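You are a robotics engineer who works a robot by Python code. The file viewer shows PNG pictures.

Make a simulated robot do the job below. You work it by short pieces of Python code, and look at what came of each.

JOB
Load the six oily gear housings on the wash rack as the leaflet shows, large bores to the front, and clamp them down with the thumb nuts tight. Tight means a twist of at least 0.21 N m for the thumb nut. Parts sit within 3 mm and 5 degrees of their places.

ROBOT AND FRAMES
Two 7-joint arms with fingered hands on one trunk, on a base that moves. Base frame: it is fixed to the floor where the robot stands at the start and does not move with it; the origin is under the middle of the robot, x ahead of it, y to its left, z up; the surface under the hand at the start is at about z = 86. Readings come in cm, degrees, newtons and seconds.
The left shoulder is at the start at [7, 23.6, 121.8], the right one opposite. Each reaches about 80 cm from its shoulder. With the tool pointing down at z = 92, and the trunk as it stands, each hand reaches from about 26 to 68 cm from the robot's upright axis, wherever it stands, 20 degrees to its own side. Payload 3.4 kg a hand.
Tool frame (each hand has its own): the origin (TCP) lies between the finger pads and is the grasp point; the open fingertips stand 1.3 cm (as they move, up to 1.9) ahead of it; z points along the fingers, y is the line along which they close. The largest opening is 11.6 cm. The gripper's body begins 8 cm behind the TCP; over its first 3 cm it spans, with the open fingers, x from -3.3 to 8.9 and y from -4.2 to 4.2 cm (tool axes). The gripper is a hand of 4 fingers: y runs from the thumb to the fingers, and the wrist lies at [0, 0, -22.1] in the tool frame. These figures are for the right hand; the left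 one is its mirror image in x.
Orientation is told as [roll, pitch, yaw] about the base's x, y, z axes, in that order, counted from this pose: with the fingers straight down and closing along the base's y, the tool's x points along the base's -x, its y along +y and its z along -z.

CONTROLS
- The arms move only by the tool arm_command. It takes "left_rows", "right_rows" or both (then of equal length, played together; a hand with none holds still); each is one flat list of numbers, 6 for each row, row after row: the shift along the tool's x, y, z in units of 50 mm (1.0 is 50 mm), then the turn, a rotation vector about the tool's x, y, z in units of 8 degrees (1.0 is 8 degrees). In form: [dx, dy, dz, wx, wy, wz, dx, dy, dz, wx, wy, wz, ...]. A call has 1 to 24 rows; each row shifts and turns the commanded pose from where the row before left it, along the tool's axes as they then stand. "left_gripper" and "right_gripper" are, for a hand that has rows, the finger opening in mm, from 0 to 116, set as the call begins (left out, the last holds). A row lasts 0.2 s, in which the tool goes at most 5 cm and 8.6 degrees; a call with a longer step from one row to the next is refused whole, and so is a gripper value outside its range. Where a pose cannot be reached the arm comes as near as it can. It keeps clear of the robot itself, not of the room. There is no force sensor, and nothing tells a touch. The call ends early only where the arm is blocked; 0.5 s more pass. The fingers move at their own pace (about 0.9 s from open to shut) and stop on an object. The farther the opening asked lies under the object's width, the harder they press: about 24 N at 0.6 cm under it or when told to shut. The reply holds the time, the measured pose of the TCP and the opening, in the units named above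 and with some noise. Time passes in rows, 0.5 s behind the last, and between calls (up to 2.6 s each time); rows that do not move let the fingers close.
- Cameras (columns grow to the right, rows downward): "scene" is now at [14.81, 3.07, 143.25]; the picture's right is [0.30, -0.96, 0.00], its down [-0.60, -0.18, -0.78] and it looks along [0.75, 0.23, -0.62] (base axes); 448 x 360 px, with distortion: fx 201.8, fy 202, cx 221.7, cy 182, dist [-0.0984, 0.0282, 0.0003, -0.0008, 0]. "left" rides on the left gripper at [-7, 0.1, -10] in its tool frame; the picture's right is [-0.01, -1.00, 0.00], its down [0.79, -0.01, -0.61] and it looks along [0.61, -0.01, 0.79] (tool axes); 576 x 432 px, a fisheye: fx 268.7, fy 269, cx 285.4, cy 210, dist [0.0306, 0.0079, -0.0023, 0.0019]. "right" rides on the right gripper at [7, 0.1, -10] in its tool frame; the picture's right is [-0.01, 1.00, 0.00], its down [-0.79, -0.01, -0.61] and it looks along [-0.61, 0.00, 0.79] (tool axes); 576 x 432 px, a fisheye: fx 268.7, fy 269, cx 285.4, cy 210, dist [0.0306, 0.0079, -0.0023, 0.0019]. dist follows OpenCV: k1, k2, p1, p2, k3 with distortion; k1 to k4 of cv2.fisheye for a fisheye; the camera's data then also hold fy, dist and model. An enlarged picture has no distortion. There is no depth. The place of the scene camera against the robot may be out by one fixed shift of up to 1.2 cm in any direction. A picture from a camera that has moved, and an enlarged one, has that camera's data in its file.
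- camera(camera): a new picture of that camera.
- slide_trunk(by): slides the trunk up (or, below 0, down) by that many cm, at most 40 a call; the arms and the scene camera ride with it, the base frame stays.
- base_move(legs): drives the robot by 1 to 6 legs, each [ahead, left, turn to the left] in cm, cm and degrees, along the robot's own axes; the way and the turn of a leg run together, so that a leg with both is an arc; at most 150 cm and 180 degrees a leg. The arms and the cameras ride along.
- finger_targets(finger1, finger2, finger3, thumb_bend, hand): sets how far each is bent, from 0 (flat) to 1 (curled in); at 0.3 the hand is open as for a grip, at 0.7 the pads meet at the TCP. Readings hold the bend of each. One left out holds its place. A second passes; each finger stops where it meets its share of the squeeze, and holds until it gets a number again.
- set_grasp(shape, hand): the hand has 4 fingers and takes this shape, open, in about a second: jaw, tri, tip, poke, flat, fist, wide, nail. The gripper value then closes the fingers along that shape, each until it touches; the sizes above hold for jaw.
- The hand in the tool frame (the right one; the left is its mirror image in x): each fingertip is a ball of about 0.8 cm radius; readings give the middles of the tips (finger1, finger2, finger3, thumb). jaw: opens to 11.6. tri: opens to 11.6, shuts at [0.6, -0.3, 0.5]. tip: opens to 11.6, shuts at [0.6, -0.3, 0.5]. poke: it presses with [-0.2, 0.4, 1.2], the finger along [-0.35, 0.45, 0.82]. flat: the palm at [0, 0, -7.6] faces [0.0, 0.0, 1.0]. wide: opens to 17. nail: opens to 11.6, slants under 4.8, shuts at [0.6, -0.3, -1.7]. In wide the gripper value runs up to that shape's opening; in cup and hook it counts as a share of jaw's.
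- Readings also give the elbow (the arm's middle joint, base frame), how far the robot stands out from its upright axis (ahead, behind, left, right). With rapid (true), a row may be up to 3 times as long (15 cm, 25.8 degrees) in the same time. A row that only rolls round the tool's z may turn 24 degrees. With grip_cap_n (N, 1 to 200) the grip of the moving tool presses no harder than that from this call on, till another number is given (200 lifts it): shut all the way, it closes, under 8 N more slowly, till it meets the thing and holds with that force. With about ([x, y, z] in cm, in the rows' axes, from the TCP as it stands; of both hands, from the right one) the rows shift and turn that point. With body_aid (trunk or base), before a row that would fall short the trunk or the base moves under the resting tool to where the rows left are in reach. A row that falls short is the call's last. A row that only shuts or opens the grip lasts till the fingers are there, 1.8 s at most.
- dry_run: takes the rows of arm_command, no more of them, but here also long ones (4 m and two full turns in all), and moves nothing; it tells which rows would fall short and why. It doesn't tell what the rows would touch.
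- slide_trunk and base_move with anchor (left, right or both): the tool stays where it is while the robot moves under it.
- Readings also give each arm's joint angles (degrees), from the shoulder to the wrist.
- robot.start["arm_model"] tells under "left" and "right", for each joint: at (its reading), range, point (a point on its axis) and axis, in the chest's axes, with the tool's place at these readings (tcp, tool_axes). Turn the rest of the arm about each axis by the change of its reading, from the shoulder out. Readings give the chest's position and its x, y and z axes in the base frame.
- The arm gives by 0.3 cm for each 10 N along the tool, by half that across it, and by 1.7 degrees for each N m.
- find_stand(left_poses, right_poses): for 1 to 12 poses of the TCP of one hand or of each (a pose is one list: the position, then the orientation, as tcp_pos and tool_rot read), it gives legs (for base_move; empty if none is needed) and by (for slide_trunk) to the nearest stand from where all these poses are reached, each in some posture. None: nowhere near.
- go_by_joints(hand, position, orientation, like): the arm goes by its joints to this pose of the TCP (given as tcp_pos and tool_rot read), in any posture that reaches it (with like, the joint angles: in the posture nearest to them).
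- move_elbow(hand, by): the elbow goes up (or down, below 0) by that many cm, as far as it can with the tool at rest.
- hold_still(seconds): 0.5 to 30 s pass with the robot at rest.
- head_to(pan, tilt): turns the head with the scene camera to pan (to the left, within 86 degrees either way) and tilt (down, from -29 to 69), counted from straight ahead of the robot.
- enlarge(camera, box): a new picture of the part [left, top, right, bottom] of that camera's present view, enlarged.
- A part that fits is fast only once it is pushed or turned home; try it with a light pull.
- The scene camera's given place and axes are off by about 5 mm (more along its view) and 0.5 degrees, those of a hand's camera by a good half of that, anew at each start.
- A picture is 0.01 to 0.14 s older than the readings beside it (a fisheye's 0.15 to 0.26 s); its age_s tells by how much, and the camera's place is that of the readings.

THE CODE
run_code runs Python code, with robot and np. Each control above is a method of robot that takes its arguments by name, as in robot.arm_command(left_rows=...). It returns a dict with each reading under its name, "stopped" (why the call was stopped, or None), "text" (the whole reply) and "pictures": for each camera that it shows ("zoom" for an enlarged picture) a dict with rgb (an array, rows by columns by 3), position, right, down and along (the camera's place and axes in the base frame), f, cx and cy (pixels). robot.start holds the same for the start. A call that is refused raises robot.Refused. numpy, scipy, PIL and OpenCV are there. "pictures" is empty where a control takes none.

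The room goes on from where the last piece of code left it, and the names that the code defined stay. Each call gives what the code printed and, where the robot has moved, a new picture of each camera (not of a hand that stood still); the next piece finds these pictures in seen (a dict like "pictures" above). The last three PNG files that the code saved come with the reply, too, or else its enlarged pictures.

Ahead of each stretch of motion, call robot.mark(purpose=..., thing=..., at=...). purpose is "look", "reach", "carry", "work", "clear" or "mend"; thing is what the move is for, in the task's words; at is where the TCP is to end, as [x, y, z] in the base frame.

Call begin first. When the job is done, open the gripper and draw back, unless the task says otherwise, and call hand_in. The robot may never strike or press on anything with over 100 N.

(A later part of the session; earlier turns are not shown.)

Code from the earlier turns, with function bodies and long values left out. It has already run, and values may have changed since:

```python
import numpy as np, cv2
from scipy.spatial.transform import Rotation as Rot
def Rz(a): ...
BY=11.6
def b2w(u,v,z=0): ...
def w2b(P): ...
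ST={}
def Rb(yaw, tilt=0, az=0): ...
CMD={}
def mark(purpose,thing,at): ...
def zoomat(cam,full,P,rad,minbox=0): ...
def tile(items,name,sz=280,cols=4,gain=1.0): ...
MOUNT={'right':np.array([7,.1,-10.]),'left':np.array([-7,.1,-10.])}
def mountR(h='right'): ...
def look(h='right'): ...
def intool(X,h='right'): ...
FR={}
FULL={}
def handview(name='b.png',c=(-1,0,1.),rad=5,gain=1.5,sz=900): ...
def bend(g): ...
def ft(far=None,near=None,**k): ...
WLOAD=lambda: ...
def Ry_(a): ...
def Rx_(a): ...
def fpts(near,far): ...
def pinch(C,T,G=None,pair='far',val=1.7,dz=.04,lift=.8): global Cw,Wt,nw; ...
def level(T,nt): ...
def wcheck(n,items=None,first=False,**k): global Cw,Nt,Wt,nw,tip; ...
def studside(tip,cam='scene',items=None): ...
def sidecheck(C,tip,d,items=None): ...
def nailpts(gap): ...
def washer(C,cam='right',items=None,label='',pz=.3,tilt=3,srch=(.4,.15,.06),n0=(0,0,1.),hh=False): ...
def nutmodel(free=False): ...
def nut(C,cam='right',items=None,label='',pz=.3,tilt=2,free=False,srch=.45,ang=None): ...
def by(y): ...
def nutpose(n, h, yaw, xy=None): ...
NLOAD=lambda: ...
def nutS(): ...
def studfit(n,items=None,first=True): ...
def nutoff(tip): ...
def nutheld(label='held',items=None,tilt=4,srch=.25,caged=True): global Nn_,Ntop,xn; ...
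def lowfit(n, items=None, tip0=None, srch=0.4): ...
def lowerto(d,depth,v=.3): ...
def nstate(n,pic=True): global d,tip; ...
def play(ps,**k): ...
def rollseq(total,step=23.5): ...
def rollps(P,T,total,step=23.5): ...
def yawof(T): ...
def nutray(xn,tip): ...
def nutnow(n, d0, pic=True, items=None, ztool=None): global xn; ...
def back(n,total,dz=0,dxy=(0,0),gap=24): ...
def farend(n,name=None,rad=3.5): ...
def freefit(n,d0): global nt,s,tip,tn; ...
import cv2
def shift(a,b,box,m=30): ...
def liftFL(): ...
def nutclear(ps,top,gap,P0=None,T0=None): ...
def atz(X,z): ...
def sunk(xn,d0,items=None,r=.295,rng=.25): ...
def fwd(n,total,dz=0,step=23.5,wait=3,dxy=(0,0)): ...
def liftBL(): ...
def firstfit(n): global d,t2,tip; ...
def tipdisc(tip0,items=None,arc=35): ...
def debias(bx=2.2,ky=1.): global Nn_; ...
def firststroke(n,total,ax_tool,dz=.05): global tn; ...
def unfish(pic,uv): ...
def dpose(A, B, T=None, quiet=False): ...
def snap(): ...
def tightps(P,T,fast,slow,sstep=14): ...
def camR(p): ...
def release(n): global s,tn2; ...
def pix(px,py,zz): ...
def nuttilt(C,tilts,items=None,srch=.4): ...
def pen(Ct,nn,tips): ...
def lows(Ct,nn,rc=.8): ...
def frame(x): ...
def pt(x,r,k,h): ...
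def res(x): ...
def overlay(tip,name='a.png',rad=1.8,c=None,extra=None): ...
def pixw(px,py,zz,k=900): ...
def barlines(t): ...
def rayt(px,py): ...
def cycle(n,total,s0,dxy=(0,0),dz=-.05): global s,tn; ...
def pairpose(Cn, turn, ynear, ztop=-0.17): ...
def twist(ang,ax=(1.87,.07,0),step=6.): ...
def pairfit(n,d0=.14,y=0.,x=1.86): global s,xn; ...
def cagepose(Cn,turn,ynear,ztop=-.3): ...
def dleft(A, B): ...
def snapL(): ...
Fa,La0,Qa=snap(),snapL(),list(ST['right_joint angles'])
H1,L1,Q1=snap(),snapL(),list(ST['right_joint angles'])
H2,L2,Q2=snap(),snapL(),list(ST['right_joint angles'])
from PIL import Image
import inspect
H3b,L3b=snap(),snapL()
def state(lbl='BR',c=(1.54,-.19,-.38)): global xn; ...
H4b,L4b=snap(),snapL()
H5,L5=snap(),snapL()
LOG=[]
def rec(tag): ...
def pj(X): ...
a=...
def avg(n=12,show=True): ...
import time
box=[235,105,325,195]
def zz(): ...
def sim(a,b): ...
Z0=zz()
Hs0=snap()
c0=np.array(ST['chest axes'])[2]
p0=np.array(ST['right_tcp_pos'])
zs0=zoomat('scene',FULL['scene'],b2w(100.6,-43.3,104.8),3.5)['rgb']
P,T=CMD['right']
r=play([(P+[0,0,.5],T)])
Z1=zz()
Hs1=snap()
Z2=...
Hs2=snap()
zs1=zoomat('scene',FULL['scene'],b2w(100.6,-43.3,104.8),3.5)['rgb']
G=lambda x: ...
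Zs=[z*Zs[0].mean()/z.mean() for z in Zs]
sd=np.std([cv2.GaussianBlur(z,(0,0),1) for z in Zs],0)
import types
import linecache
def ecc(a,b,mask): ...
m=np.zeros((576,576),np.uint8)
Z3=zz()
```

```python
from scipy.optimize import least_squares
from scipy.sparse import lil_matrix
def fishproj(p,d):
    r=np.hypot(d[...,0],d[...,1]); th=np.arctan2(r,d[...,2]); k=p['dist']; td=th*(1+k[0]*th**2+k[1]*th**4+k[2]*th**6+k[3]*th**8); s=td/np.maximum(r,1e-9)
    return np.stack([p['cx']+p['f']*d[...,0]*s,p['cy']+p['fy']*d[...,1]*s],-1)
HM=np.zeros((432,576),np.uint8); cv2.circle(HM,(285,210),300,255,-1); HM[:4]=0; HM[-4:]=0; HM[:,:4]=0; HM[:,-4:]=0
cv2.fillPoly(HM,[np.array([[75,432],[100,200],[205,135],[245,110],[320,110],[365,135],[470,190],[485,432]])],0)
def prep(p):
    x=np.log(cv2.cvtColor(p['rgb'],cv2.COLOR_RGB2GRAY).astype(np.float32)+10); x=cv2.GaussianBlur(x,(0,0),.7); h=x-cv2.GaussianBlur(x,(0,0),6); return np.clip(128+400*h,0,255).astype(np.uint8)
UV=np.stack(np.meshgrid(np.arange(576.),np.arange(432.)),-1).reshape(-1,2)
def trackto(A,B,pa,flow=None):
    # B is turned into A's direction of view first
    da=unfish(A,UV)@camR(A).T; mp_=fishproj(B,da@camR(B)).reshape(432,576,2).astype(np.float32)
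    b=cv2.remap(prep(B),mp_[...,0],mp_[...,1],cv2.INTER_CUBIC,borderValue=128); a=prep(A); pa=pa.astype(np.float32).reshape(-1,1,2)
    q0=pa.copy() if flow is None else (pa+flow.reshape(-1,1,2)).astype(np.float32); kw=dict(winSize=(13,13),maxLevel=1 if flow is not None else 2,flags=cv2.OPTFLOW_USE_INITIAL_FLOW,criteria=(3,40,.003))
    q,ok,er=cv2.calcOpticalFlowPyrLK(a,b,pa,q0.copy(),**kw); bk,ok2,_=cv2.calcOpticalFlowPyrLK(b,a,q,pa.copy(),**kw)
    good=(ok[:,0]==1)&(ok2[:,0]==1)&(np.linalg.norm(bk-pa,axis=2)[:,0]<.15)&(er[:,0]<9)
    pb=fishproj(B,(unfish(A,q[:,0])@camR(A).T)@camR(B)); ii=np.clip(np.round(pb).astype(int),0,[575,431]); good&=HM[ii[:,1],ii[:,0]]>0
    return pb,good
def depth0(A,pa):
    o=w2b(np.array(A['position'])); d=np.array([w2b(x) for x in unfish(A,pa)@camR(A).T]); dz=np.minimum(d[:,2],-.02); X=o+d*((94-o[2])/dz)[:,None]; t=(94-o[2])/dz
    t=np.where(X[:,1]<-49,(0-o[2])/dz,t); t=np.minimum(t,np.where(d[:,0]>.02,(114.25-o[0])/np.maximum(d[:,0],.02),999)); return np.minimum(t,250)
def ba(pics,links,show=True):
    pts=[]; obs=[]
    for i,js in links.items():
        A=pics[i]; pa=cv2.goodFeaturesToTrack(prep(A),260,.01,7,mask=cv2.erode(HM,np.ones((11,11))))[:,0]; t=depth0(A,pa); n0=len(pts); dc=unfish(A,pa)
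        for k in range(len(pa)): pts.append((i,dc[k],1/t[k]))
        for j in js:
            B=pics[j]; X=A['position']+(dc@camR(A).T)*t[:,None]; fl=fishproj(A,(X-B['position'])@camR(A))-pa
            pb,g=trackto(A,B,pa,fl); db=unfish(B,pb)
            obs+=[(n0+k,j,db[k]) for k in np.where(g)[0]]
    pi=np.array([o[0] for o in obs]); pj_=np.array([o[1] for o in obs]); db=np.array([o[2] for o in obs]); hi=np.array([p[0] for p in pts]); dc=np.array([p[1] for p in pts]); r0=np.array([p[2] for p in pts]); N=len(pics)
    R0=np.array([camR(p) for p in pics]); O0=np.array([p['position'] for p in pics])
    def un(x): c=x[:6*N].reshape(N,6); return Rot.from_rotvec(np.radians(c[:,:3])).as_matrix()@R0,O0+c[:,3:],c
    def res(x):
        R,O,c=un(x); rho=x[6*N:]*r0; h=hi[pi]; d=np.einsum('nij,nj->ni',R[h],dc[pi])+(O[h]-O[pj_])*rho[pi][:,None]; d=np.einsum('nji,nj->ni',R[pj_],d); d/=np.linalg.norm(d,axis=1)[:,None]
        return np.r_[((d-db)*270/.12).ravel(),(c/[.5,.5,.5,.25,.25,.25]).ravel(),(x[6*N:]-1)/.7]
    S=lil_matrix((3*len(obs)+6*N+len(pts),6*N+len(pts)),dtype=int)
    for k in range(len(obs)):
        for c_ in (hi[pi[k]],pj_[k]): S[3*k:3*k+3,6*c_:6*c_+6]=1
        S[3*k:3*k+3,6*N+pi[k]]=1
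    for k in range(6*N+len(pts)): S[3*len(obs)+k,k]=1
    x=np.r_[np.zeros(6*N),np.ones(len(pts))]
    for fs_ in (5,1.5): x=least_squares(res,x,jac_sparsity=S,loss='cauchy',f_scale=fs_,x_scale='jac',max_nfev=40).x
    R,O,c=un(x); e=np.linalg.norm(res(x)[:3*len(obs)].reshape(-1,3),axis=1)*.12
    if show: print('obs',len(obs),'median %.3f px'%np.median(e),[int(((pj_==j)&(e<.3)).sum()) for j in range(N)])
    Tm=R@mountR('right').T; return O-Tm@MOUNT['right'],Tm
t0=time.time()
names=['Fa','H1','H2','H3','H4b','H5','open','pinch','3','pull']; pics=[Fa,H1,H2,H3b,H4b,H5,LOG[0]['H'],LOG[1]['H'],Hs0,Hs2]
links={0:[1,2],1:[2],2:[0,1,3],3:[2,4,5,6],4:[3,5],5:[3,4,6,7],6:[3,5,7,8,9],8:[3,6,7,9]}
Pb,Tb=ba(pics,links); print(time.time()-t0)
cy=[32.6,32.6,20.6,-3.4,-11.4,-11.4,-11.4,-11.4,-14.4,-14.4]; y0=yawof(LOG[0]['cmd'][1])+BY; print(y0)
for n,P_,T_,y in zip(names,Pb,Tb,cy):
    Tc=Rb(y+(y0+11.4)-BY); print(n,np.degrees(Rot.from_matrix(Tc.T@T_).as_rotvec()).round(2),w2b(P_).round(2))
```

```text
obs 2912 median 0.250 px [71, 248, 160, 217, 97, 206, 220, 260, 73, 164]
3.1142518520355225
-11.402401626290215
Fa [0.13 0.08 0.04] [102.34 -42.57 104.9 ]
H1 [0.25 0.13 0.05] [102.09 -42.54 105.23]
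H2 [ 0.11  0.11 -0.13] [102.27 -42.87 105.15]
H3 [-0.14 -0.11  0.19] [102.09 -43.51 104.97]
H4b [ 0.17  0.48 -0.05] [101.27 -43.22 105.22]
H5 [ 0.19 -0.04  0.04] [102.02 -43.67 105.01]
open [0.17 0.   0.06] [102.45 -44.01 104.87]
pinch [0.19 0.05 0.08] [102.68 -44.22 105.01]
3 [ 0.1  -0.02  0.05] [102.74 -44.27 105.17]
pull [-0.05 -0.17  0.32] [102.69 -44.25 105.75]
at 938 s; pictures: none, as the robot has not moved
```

```python
import scipy.sparse as sp, scipy.sparse.linalg as spl
def ba(pics,links,show=True,prot=.4,ppos=.12):
    pts=[]; obs=[]
    for i,js in links.items():
        A=pics[i]; pa=cv2.goodFeaturesToTrack(prep(A),300,.01,6,mask=cv2.erode(HM,np.ones((11,11))))[:,0]; t=depth0(A,pa); n0=len(pts); dc=unfish(A,pa)
        for k in range(len(pa)): pts.append((i,dc[k],1/t[k]))
        for j in js:
            B=pics[j]; X=A['position']+(dc@camR(A).T)*t[:,None]; fl=fishproj(A,(X-B['position'])@camR(A))-pa
            pb,g=trackto(A,B,pa,fl); db=unfish(B,pb)
            obs+=[(n0+k,j,db[k]) for k in np.where(g)[0]]
    pi=np.array([o[0] for o in obs]); tj=np.array([o[1] for o in obs]); db=np.array([o[2] for o in obs]); hi=np.array([p[0] for p in pts])[pi]; dc=np.array([p[1] for p in pts])[pi]; r0=np.array([p[2] for p in pts]); N=len(pics); M=len(pts); n=len(obs)
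    R0=np.array([camR(p) for p in pics]); O0=np.array([p['position'] for p in pics])
    def rs(ch,ct,rho):
        Rh=Rot.from_rotvec(np.radians(ch[:,:3])).as_matrix()@R0[hi]; Rt=Rot.from_rotvec(np.radians(ct[:,:3])).as_matrix()@R0[tj]
        d=np.einsum('nij,nj->ni',Rh,dc)+(O0[hi]+ch[:,3:]-O0[tj]-ct[:,3:])*(rho*r0[pi])[:,None]; d=np.einsum('nji,nj->ni',Rt,d); return (d/np.linalg.norm(d,axis=1)[:,None]-db)*270
    c=np.zeros((N,6)); rho=np.ones(M); pw=np.r_[np.tile(1/np.r_[[prot]*3,[ppos]*3],N),np.ones(M)/.35]
    for it,sc in enumerate([3,2,1,1,.6,.6,.4,.4,.3,.3]+[.2]*12):
        e=rs(c[hi],c[tj],rho[pi]); en=np.linalg.norm(e,axis=1); w=1/np.sqrt(1+(en/sc)**2)/.2; V=[];I=[];J=[]; rows=np.arange(3*n).reshape(n,3)
        for k in range(6):
            dk=np.eye(6)[k]*1e-4
            for col,de in ((6*hi+k,rs(c[hi]+dk,c[tj],rho[pi])),(6*tj+k,rs(c[hi],c[tj]+dk,rho[pi]))): V.append(((de-e)/1e-4*w[:,None]).ravel()); I.append(rows.ravel()); J.append(np.repeat(col,3))
        V.append(((rs(c[hi],c[tj],rho[pi]+1e-4)-e)/1e-4*w[:,None]).ravel()); I.append(rows.ravel()); J.append(np.repeat(6*N+pi,3))
        Jm=sp.csr_matrix((np.concatenate(V),(np.concatenate(I),np.concatenate(J))),shape=(3*n,6*N+M)); Hh_=(Jm.T@Jm+sp.diags(pw**2)).tocsc()
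        dx=-spl.spsolve(Hh_,Jm.T@(e*w[:,None]).ravel()+pw**2*np.r_[c.ravel(),rho-1]); c=c+dx[:6*N].reshape(N,6); rho=rho+dx[6*N:]
    if show: print('obs',n,'median %.3f px'%np.median(en),[int(((tj==j)&(en<.25)).sum()) for j in range(N)])
    R=Rot.from_rotvec(np.radians(c[:,:3])).as_matrix()@R0; Tm=R@mountR('right').T; return O0+c[:,3:]-Tm@MOUNT['right'],Tm
t0=time.time(); Pb,Tb=ba(pics,links); print(time.time()-t0)
for n,P_,T_,y in zip(names,Pb,Tb,cy):
    Tc=Rb(y+(y0+11.4)-BY); print(n,np.degrees(Rot.from_matrix(Tc.T@T_).as_rotvec()).round(2),w2b(P_).round(2))
for a,b in ((0,1),(4,5),(6,7),(7,8),(8,9)): print(names[a],'->',names[b],np.degrees(Rot.from_matrix(Tb[a].T@Tb[b]).as_rotvec()).round(2),(Tb[a].T@(Pb[b]-Pb[a])).round(2))
```

```text
obs 3321 median 0.156 px [100, 301, 207, 325, 177, 290, 267, 318, 88, 203]
2.3136589527130127
Fa [-0.02  0.25  0.01] [102.31 -43.11 104.74]
H1 [ 0.05  0.28 -0.  ] [102.02 -43.1  105.12]
H2 [ 0.04  0.22 -0.17] [102.15 -43.27 105.14]
H3 [-0.12 -0.18  0.2 ] [102.05 -43.35 105.03]
H4b [0.14 0.28 0.07] [101.18 -42.99 105.3 ]
H5 [ 0.25 -0.27  0.18] [101.98 -43.42 105.05]
open [ 0.2  -0.13  0.13] [102.47 -43.8  104.92]
pinch [ 0.21 -0.07  0.13] [102.73 -44.03 105.05]
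3 [ 0.17 -0.01 -0.01] [102.86 -44.04 105.21]
pull [ 0.02 -0.07  0.18] [102.84 -44.02 105.83]
Fa -> H1 [ 0.07  0.03 -0.01] [ 0.27  0.11 -0.38]
H4b -> H5 [ 0.11 -0.55  0.11] [-0.91 -0.08  0.24]
open -> pinch [ 0.01  0.06 -0.  ] [-0.33 -0.11 -0.13]
pinch -> 3 [-0.03  0.07  2.86] [-0.12  0.04 -0.16]
3 -> pull [-0.16 -0.05  0.19] [ 0.03  0.   -0.62]
at 938 s; pictures: none, as the robot has not moved
```

```python
import os,glob
fs_=sorted(glob.glob('*.png'),key=os.path.getmtime); print(os.getcwd(),len(fs_),fs_[:5],fs_[-12:])
f=[x for x in fs_ if x.endswith('_right.png')]
print(len(f)); 
if f: print(Image.open(f[-1]).info)
```

```text
/workdir/runs/start0 6 ['z3.png', 'z2.png', 'z1.png', 'c.png', 'b.png'] ['z3.png', 'z2.png', 'z1.png', 'c.png', 'b.png', 'a.png']
0
at 938 s; pictures: none, as the robot has not moved
```

```python
Ha=snap(); P,T=CMD['right']; mark('work','thumb nut',P-[0,0,.5]); play([(P-[0,0,.5],T)]); Hb=snap(); print(ST['right_fingertips'],ST['chest axes'][2])
Z4=zz(); Hc=snap(); Z5=zz(); Hd=snap()
pp=[LOG[0]['H'],H3b,Hs0,Ha,Hb,Hc,Hd]; Pb,Tb=ba(pp,{0:[1,2,3,4,5,6],3:[0,1,2,4,5,6],4:[0,1,2,3,5,6]})
for i,n in enumerate(['open','H3','3','pull','down','+1s','+2s']): print(n,np.degrees(Rot.from_matrix(Tb[0].T@Tb[i]).as_rotvec()).round(2),(Tb[0].T@(Pb[i]-Pb[0])).round(2))
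Image.fromarray(np.hstack([G(Z0),G(Z3),G(Z5)])).save('a.png')
```

```text
1 rows; err [ 0.2066 -0.0932  0.3715] rot err [ 0.  -0.1  0.2] None
t=942.7 right tcp [109.35 -22.8  105.34] bench [102.532  -44.3222 105.34  ] rot [  0.   -0.1 -26.2] gap 1.85 q [ 10  98 -61  42 -43  65 141] elbow [ 76. -55. 139.] chest z 137.35
[[1.91, 1.71, 0.64], [-1.89, 2.95, 0.37], [-1.87, -2.88, 0.45], [1.81, -1.71, 0.52]] [0.0014, 0.0011, 1.0]
obs 3107 median 0.145 px [163, 161, 443, 207, 251, 492, 510]
open [-0. -0. -0.] [0. 0. 0.]
H3 [-0.41 -0.12 -7.9 ] [ 0.61  0.16 -0.12]
3 [-0.02  0.16  2.87] [-0.5  -0.05 -0.31]
pull [-0.2   0.13  3.03] [-0.49 -0.05 -0.99]
down [-0.09  0.18  3.01] [-0.47 -0.04 -0.3 ]
+1s [-0.09  0.13  3.01] [-0.46 -0.03 -0.28]
+2s [-0.09  0.13  3.01] [-0.45 -0.03 -0.28]
at 946 s; pictures: scene, right, a.png
```

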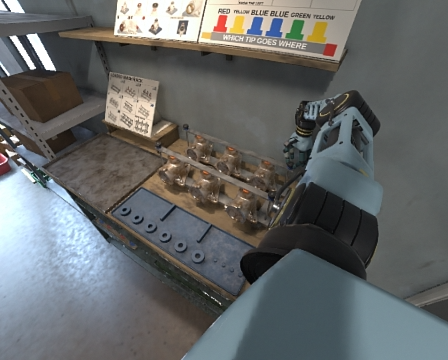

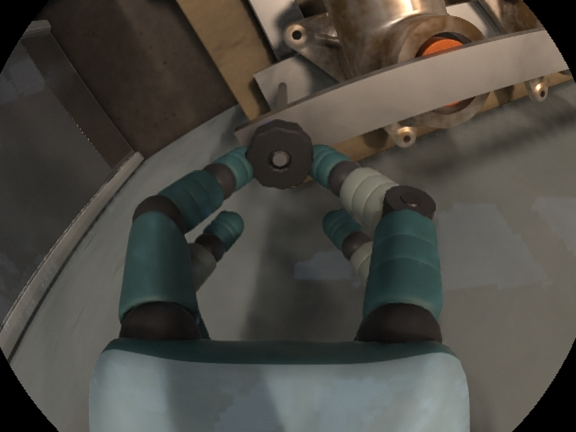

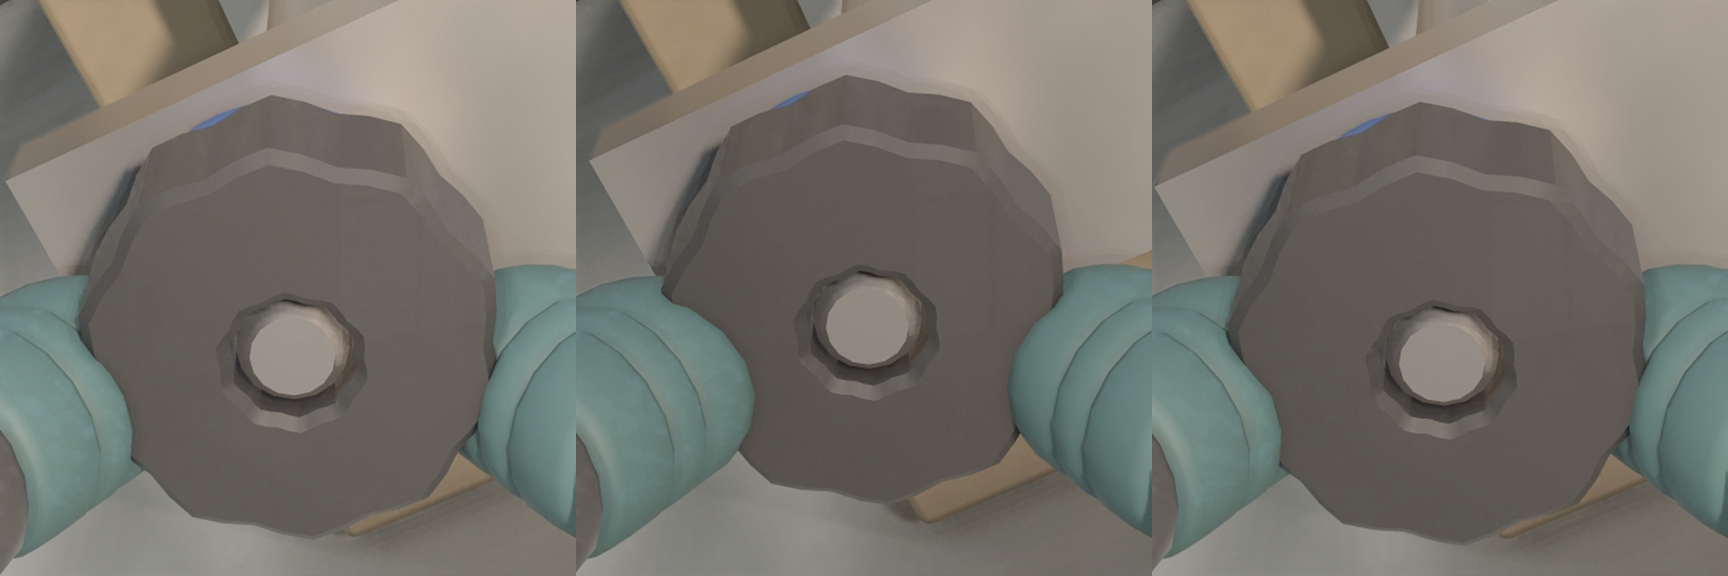

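```python
P,T=CMD['right']; Pc=P+T@np.array([1.88,-.05,0]); print(w2b(Pc))
mark('reach','thumb nut',Pc)
play([(P,T),(P+.5*(Pc-P),T@Rz(-5)),(Pc,T@Rz(-12))],right_gripper=42)
P,T=CMD['right']
try:
    play([(P,T@Rz(-a)) for a in (36,84,132,168)],right_gripper=24,rapid=True)
except robot.Refused as e:
    print('refused',e); play(rollps(P,T,-168),right_gripper=24)
look(); P,T=FR['right']; items=[]
xn=nut(P+T@np.array([0,0,-.3]),items=items,label='BR',pz=.05,tilt=.3,srch=.3); print(intool(atz(xn[:3],P[2]+.3))); s=sunk(xn,.14,items); tile(items,'a.png',sz=450,gain=1.6)
print(ST["right joints allow a turn about the tool's z of"])
```

```text
[100.6138 -43.4497 104.9685]
3 rows; err [-0.0067  0.0943 -0.1685] rot err [-0.  -0.2 -0. ] None
t=948.1 right tcp [107.27 -22.24 104.8 ] bench [100.6071 -43.3554 104.8   ] rot [  0.   -0.2 -14. ] gap 4.22 q [ 15 102 -68  53 -44  60 134] elbow [ 76. -55. 141.] chest z 137.43
refused row 1 steps farther than a row can; nothing moved
9 rows; err [0.1033 0.133  0.0015] rot err [-0.  -0.1 -0.2] None
t=950.5 right tcp [107.37 -22.18 104.97] bench [100.7171 -43.3167 104.97  ] rot [  0.   -0.1 154.2] gap 2.45 q [ 26 101 -74  52 -49  62 -33] elbow [ 76. -56. 140.] chest z 137.43
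nut BR [100.499  -43.0704 105.2128] in tool [-0.2176  0.0592 -0.2446] turn 26.8 tilt [ 0.1 -0. ] [] inl 0.98 rms 0.007
[-0.1755  0.0604 -0.2998]
tip lies 0.118 under the top, side -0.000 r 0.295 inl 1.00
[210.0, -140.0]
at 951 s; pictures: scene, right, a.png
```

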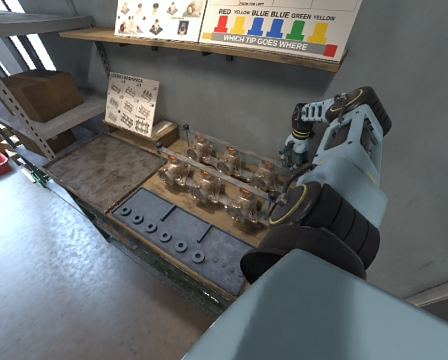

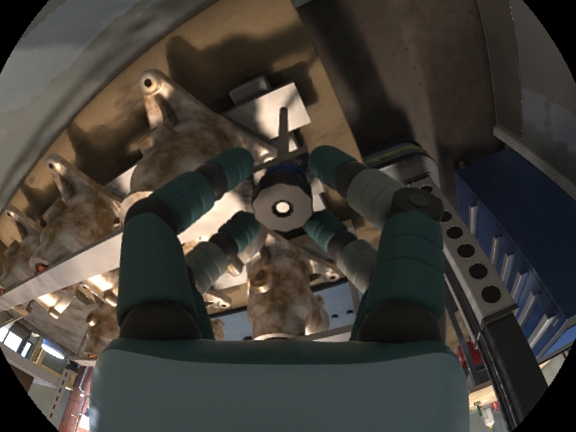

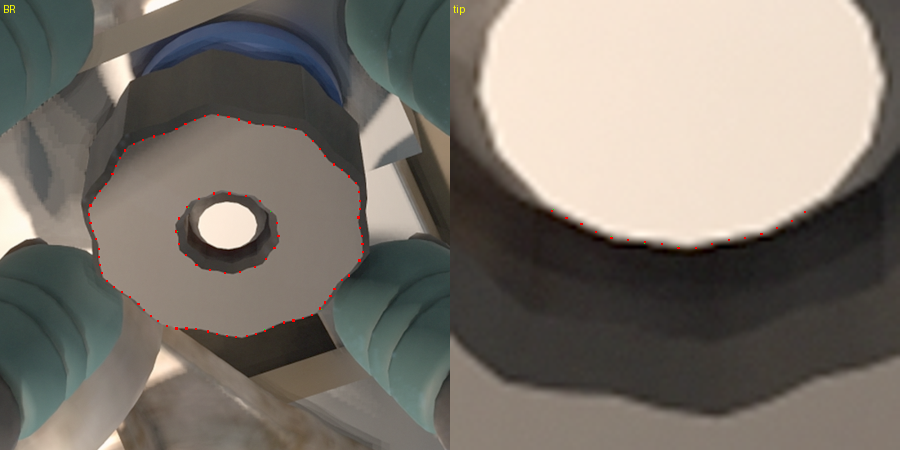

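```python
P,T=CMD['right']; P1=P+T@np.array([-.13,.06,0]); Hm0=snap()
mark('reach','thumb nut',P1); play([(P1,T)]); A0=snap(); q0=list(ST['right_joint angles'])
mark('work','thumb nut',P1); play([(P1,T)]*3,right_gripper=0); A1=snap(); print(ST['right_fingertips'],ST['right_bend'],ST['right_finger_gap'],q0,ST['right_joint angles'])
handview('b.png',c=(0,0,.5),rad=3.6,gain=1.6)
def rel(pp,names,links=None):
    links=links or {i:[j for j in range(len(pp)) if j!=i] for i in range(min(2,len(pp)))}
    Pb,Tb=ba(pp,links)
    for i,n in enumerate(names): print(n,np.degrees(Rot.from_matrix(Tb[0].T@Tb[i]).as_rotvec()).round(2),(Tb[0].T@(Pb[i]-Pb[0])).round(2))
    return Pb,Tb
_=rel([A0,A1,Hm0],['open','shut','before'])
```

```text
1 rows; err [ 0.0535 -0.0142 -0.1085] rot err [ 0.   0.  -0.1] None
t=951.2 right tcp [107.21 -22.36 104.86] bench [100.5242 -43.4609 104.86  ] rot [  0.    0.  154.1] gap 2.45 q [ 26 101 -74  53 -49  61 -33] elbow [ 76. -56. 140.] chest z 137.43
3 rows; err [0.2541 0.8634 0.3215] rot err [ 0.5  0.1 -0.1] None
t=953.3 right tcp [107.23 -21.46 105.29] bench [100.7247 -42.5833 105.29  ] rot [ -0.5   0.1 154.1] gap 0.0 q [ 27 102 -74  53 -49  62 -33] elbow [ 76. -56. 140.] chest z 137.45
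[[1.87, -0.48, -0.16], [-1.88, -0.48, -0.29], [-1.87, -1.01, 0.53], [1.83, -1.04, 0.61]] [0.77, 0.77, 0.68, 0.7] 0.0 [26.4, 101.3, -74.4, 53.4, -49.0, 61.3, -32.8] [26.6, 101.6, -73.8, 53.3, -49.2, 61.5, -32.8]
obs 647 median 0.103 px [110, 118, 286]
open [ 0.  0. -0.] [0. 0. 0.]
shut [ 0.59  0.14 -0.09] [-0.12 -0.75 -0.44]
before [-0.06 -0.02  0.37] [ 0.09 -0.11 -0.04]
at 955 s; pictures: scene, right, b.png
```

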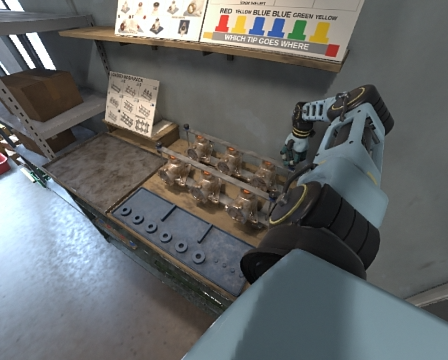

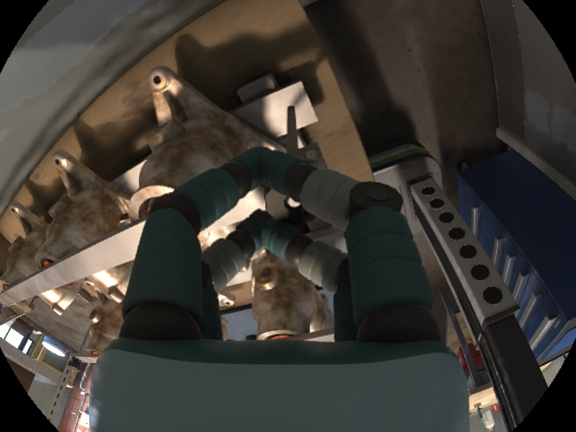

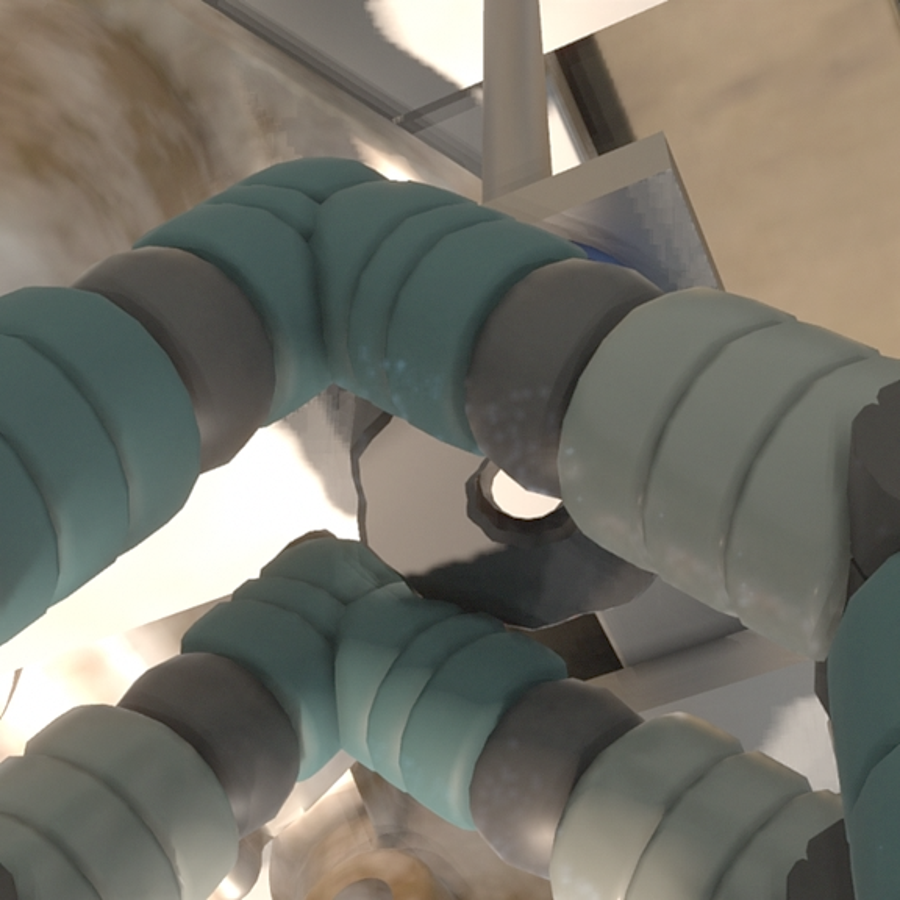

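```python
for k in ('chest position','chest axes','robot x, y, heading','right_joint angles','left_tcp_pos','left_tool_rot','right_tcp_pos','right_tool_rot'): print(k,ST[k])
FULL['scene']=robot.camera(camera='scene')['pictures']['scene']
z=zoomat('scene',FULL['scene'],b2w(100.6,-43.3,105.3),4.5)
Image.fromarray(cv2.resize(G(z['rgb']),None,fx=2.2,fy=2.2,interpolation=cv2.INTER_CUBIC)).save('a.png')
print(robot.hold_still.__doc__ if False else '')
```

```text
chest position [36.35, -53.95, 137.45]
chest axes [[-0.1713, 0.9852, -0.0049], [-0.9852, -0.1713, 0.0017], [0.0008, 0.0051, 1.0]]
robot x, y, heading [36.26, -54.82, 99.8]
right_joint angles [26.6, 101.6, -73.8, 53.3, -49.2, 61.5, -32.8]
left_tcp_pos [-3.36, -13.69, 127.27]
left_tool_rot [0.1, 0.3, 99.9]
right_tcp_pos [107.23, -21.46, 105.29]
right_tool_rot [-0.5, 0.1, 165.7]
at 959 s; pictures: a.png
```

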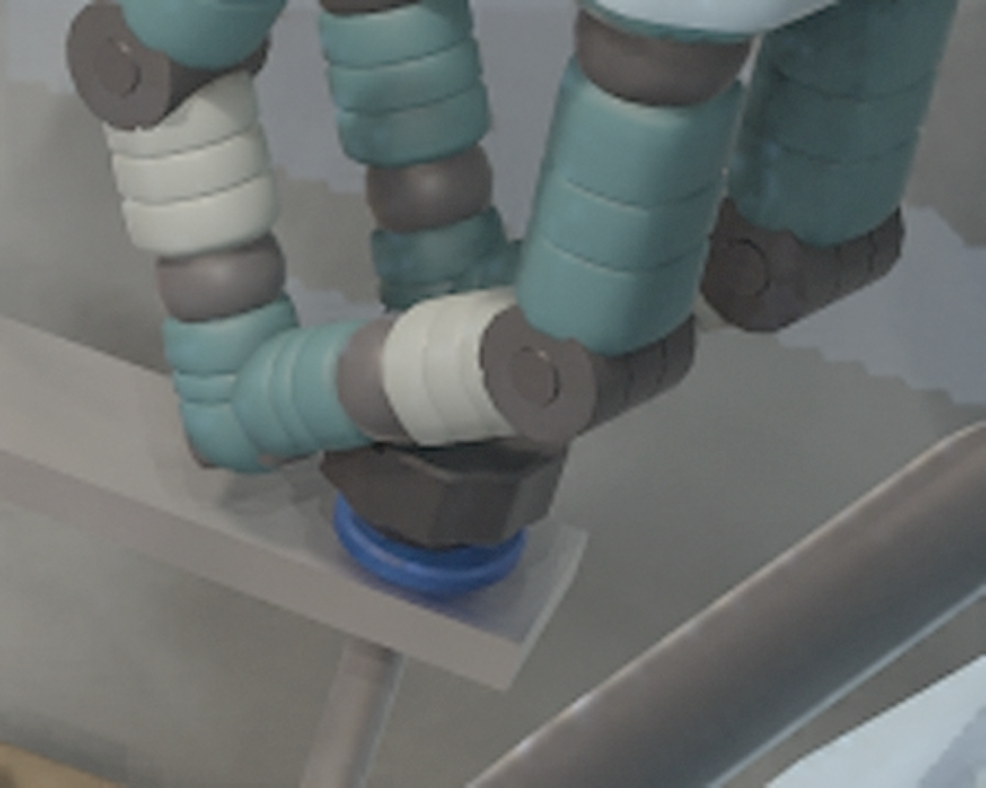

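```python
P,T=CMD['right']; Pg=P+[0,0,1.8]
mark('mend','thumb nut',P); play([(P+[0,0,1.1]+T@np.array([-.05,-.4,0]),T),(Pg+T@np.array([0,-.15,0]),T)])
play([(Pg,T),(Pg,T),(P+[0,0,.8],T),(P,T)],right_gripper=24)
A0=snap(); look(); Pm,Tm=FR['right']; items=[]
xn=nut(Pm+Tm@np.array([0,0,-.3]),items=items,label='BR',pz=.05,tilt=.3,srch=.3); print(intool(atz(xn[:3],Pm[2]+.3))); s=sunk(xn,.13,items); tile(items,'a.png',sz=450,gain=1.6)
```

```text
2 rows; err [0.0084 0.0509 0.0215] rot err [-0.1 -0.1  0.1] None
t=961.1 right tcp [107.19 -22.16 106.79] bench [100.5448 -43.2609 106.79  ] rot [  0.1  -0.1 153.9] gap 0.0 q [ 30 103 -74  55 -52  64 -31] elbow [ 75. -57. 141.] chest z 137.35
4 rows; err [0.005  0.0978 0.0215] rot err [-0.1 -0.1  0.2] None
t=962.4 right tcp [107.14 -22.26 104.99] bench [100.4757 -43.3488 104.99  ] rot [  0.1  -0.1 153.8] gap 2.33 q [ 30 102 -76  54 -51  62 -32] elbow [ 76. -56. 140.] chest z 137.35
nut BR [100.4029 -43.2785 105.0064] in tool [-0.0662 -0.0975 -0.1059] turn 23.7 tilt [ 0.1 -0.1] [] inl 0.99 rms 0.007
[ 0.0765 -0.0905 -0.3001]
tip lies 0.117 under the top, side -0.002 r 0.295 inl 1.00
at 962 s; pictures: scene, right, a.png
```

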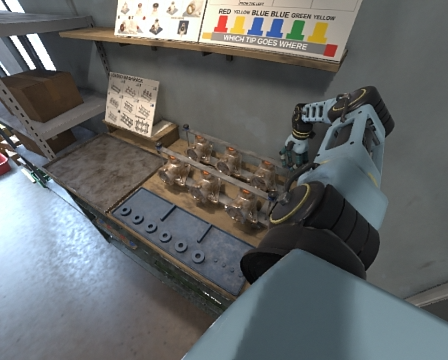

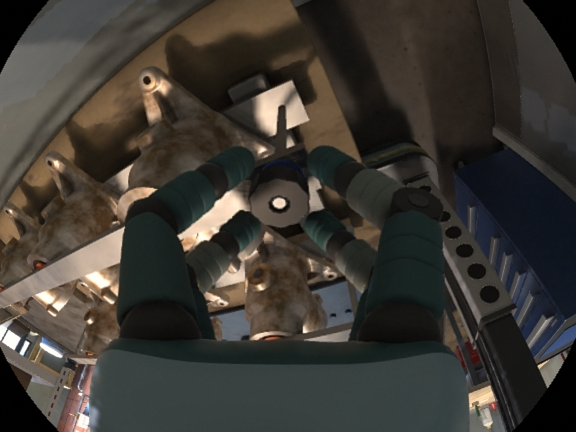

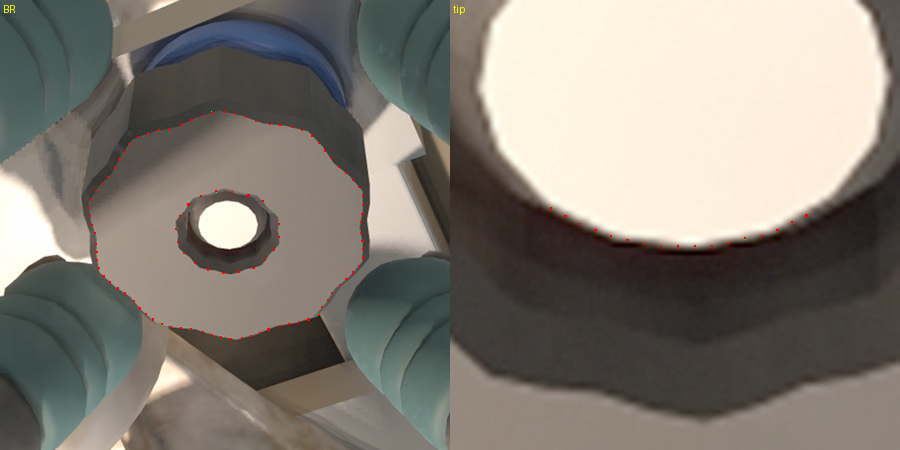

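```python
mark('work','thumb nut',CMD['right'][0])
ft(finger1=.71,finger2=.71,finger3=.71,thumb_bend=.71); A1=snap()
_=rel([A0,A1,Hm0],['open','closed','before']); print(ST['chest axes'][2])
look(); Pm,Tm=FR['right']; items=[]
xn=nut(Pm+Tm@np.array([0,0,-.2]),items=items,label='BR',pz=.05,tilt=.3,srch=.3); tile(items,'a.png',sz=450,gain=1.6); handview('b.png',c=(0,0,.5),rad=3.6,gain=1.6)
```

```text
t=963.7 gap 0.0 bend [0.71, 0.7, 0.71, 0.69] tips [[1.88, 0.69, 0.4], [-1.91, 0.82, 0.42], [-1.93, -0.73, 0.38], [1.93, -0.76, 0.38]] None
obs 828 median 0.110 px [184, 187, 308]
open [0. 0. 0.] [0. 0. 0.]
closed [ 0.13  0.15 -0.23] [-0.02  0.09 -0.12]
before [0.02 0.07 0.31] [ 0.16 -0.17  0.15]
[0.0002, 0.0011, 1.0]
nut BR [100.5091 -43.2103 105.2943] in tool [ 0.0553 -0.1384 -0.1782] turn 20.8 tilt [-0.8  0.1] [] inl 0.96 rms 0.009
at 967 s; pictures: scene, right, a.png, b.png
```

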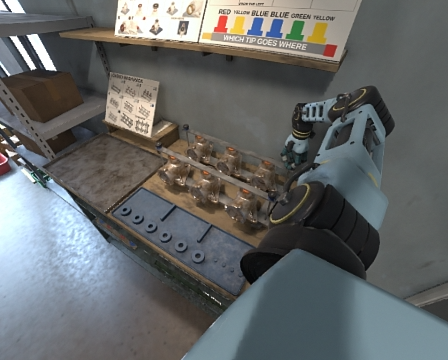

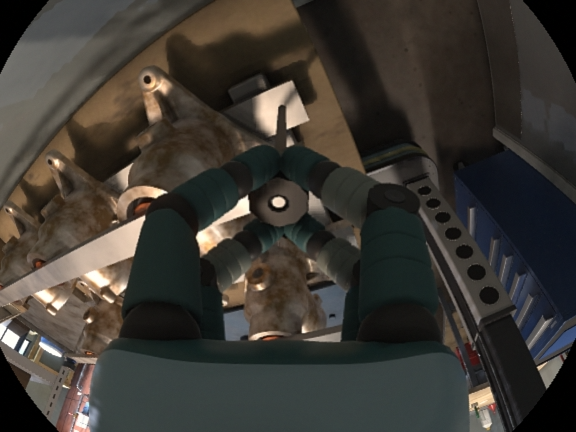

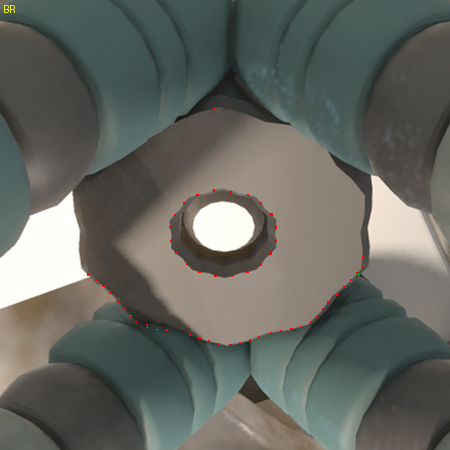

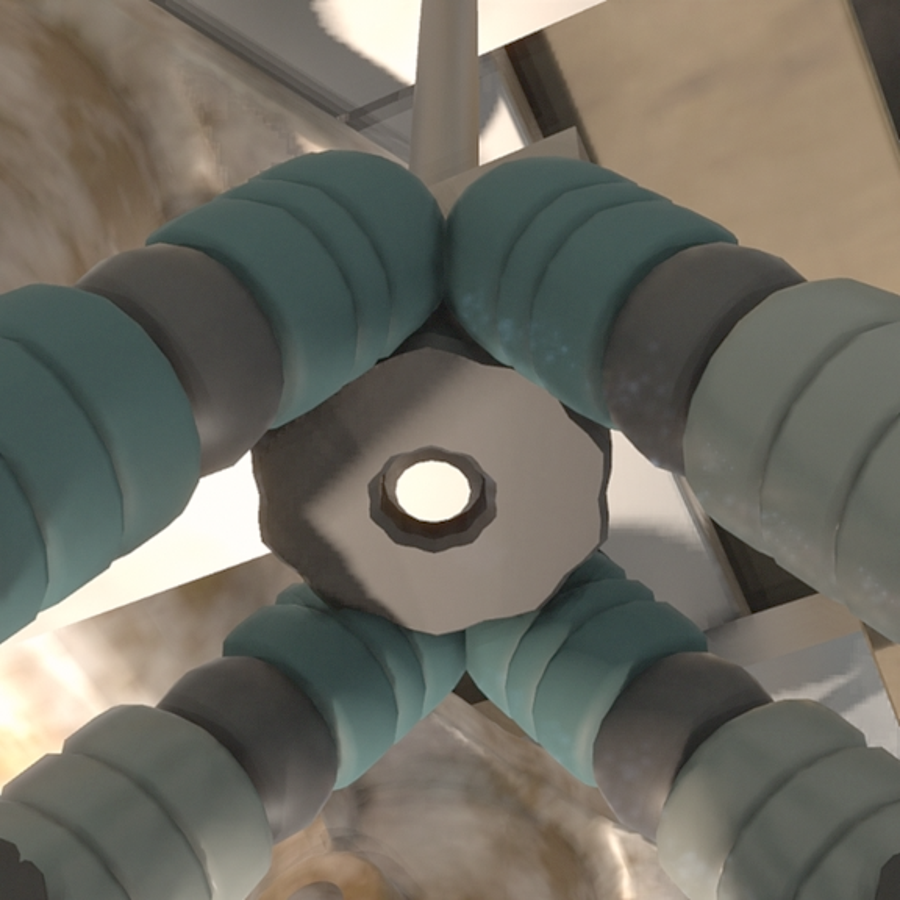

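```python
def nfit(lbl='BR',pic=True):
    global xn
    look(); Pm,Tm=FR['right']; items=[]
    xn=nut(Pm+Tm@np.array([0,0,-.22]),items=items,label=lbl,pz=.05,tilt=.3,srch=.35); s=sunk(xn,.115,items)
    if pic: tile(items,'a.png',sz=450,gain=1.6)
    return xn[3]%36
tn=xn[3]%36
P,T=CMD['right']; mark('work','thumb nut',P)
play([(P,T@Rz(a)) for a in (25.,50.)],rapid=True); A2=snap(); print(ST['right_fingertips'],ST['chest axes'][2],ST['right_joint angles'])
t2=nfit(); print('nut turned (mod 36)',(tn-t2)%36)
```

```text
2 rows; err [-0.2456  0.1697  0.3415] rot err [ 0.2 -0.  -0.3] None
t=969.0 right tcp [106.88 -22.24 105.31] bench [100.225 -43.277 105.31 ] rot [ -0.2   0.  104.3] gap 0.08 q [ 24 102 -73  55 -48  61  17] elbow [ 75. -56. 141.] chest z 137.21
[[1.9, 0.86, 0.37], [-1.91, 0.82, 0.42], [-1.92, -0.59, 0.37], [1.93, -0.76, 0.38]] [-0.0009, 0.0019, 1.0] [24.2, 102.2, -73.2, 54.6, -48.1, 60.6, 17.0]
nut BR [100.5344 -43.0821 105.1965] in tool [ 0.008  -0.2438  0.031 ] turn 8.6 tilt [-0.1  0.1] [] inl 0.88 rms 0.008
tip lies 0.113 under the top, side 0.003 r 0.295 inl 1.00
nut turned (mod 36) 12.215061237994279
at 972 s; pictures: scene, right, a.png
```

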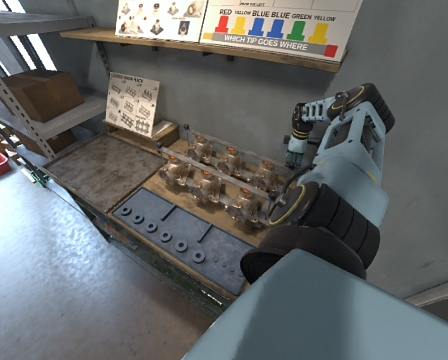

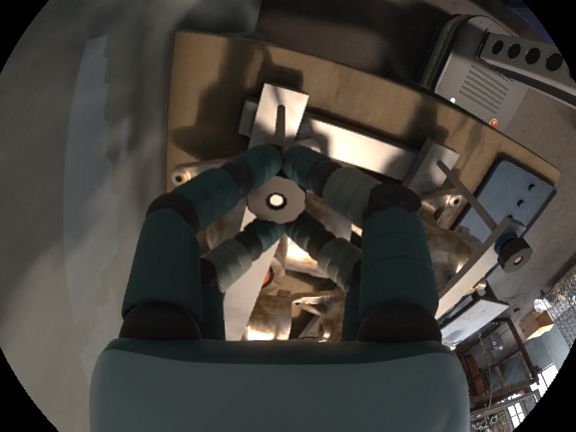

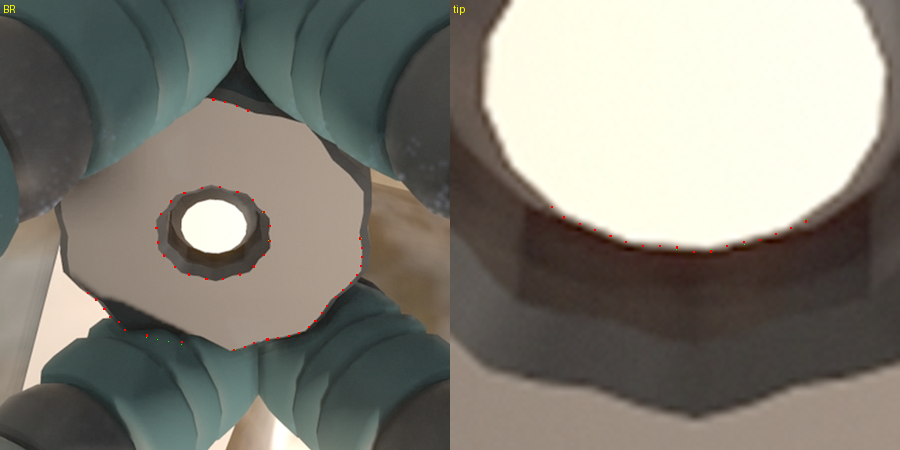

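```python
tn=t2
P,T=CMD['right']; mark('work','thumb nut',P)
play([(P,T@Rz(25.4*i)) for i in range(1,6)],rapid=True); A3=snap(); q3=list(ST['right_joint angles']); print(ST['right_fingertips'],ST['chest axes'][2],q3)
t2=nfit(); print('nut turned (mod 36)',(tn-t2)%36); handview('b.png',c=(0,0,.5),rad=3.6,gain=1.6)
```

```text
5 rows; err [-0.1216 -0.1212  0.1915] rot err [ 0.5 -0.2 -0. ] None
t=974.4 right tcp [107.06 -22.5  105.16] bench [100.3491 -43.5678 105.16  ] rot [ -0.5  -0.2 -23. ] gap 0.0 q [ 14 103 -67  54 -44  60 143] elbow [ 76. -55. 141.] chest z 137.17
[[1.85, 0.69, 0.45], [-1.98, 0.56, 0.37], [-1.88, -0.87, 0.4], [1.93, -0.76, 0.38]] [0.0002, 0.0009, 1.0] [13.8, 102.6, -67.0, 53.9, -43.7, 59.8, 143.0]
nut BR [100.2822 -43.2009 105.5281] in tool [ 0.1413  0.3515 -0.4969] turn 0.3 tilt [ 1.7 -0.6] [] inl 0.74 rms 0.009
tip lies 0.135 under the top, side 0.002 r 0.295 inl 1.00
nut turned (mod 36) 8.232986704158701
at 978 s; pictures: scene, right, a.png, b.png
```

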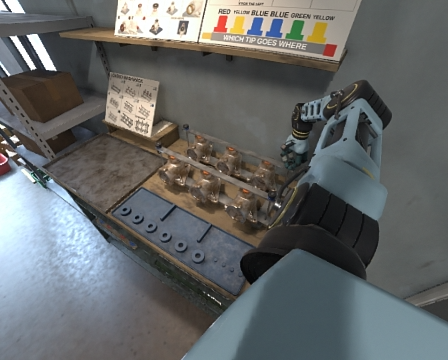

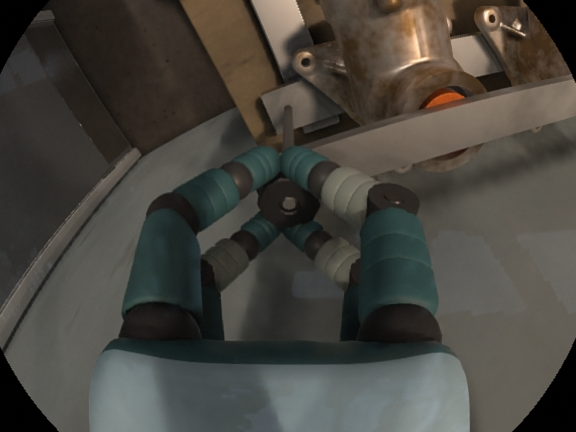

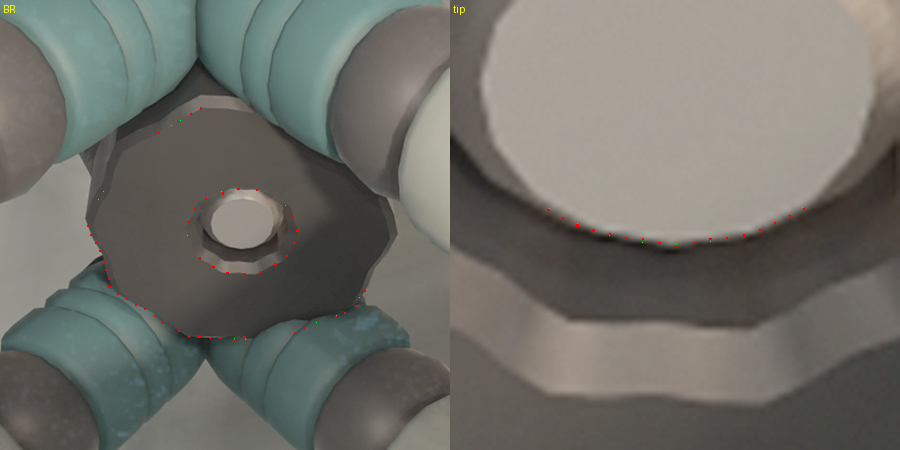

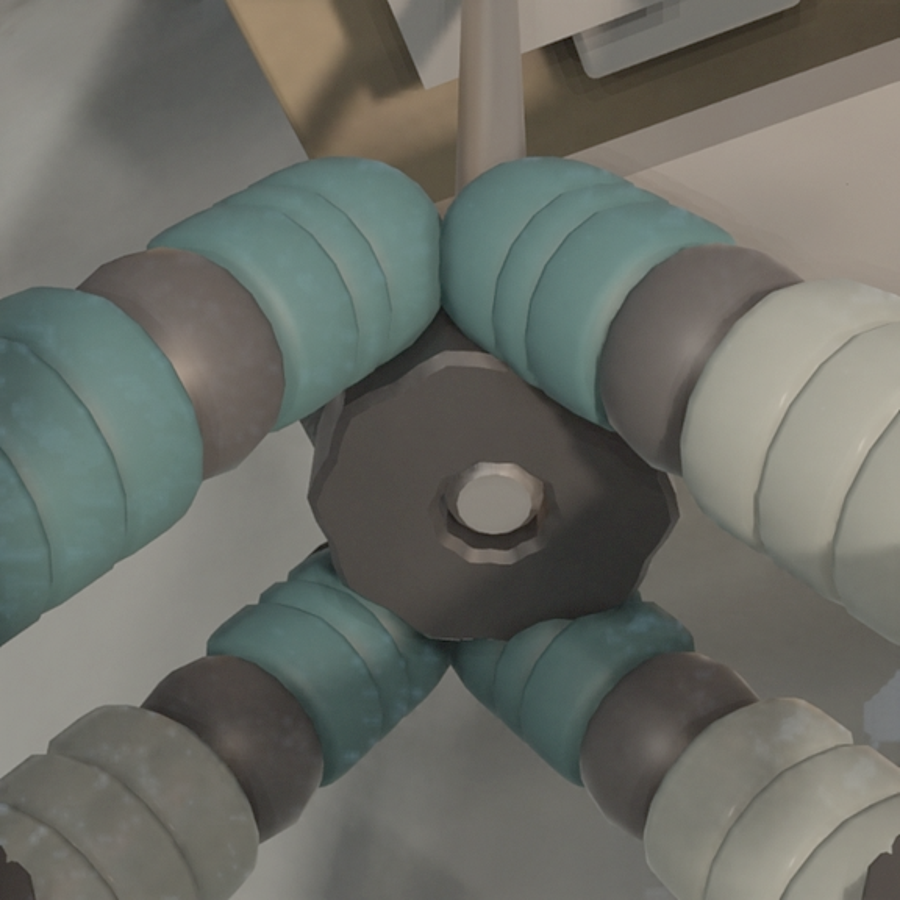

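```python
B0=snap(); P,T=CMD['right']; mark('clear','thumb nut',P); play([(P,T)]*2,right_gripper=24); B1=snap(); print(q3,ST['right_joint angles'],ST['chest axes'][2])
_=rel([B0,B1,H3b,H5],['loaded','open','H3','H5'])
tBR=nfit(); print(intool(atz(xn[:3],105.25)))
```

```text
2 rows; err [-0.1401  0.0868  0.0515] rot err [ 0.2 -0.1 -0. ] None
t=983.4 right tcp [107.   -22.3  105.02] bench [100.3305 -43.3599 105.02  ] rot [ -0.2  -0.1 -23. ] gap 2.38 q [ 14 102 -67  54 -44  60 143] elbow [ 76. -55. 141.] chest z 137.35
[13.8, 102.6, -67.0, 53.9, -43.7, 59.8, 143.0] [13.9, 102.4, -67.0, 53.7, -43.5, 59.8, 142.6] [0.0008, 0.0017, 1.0]
obs 834 median 0.120 px [196, 188, 117, 138]
loaded [-0.  0. -0.] [0. 0. 0.]
open [-0.16  0.07 -0.21] [0.05 0.2  0.03]
H3 [-0.62  0.24 -7.97] [-1.81  0.69  0.14]
H5 [-0.19  0.16  0.03] [-1.75  0.64  0.1 ]
nut BR [100.4004 -43.1995 105.4917] in tool [ 0.0812  0.1858 -0.5048] turn 2.3 tilt [ 2.8 -0.8] [] inl 0.74 rms 0.008
tip lies 0.133 under the top, side -0.001 r 0.295 inl 1.00
[-0.1002  0.1838 -0.2629]
at 983 s; pictures: scene, right, a.png
```

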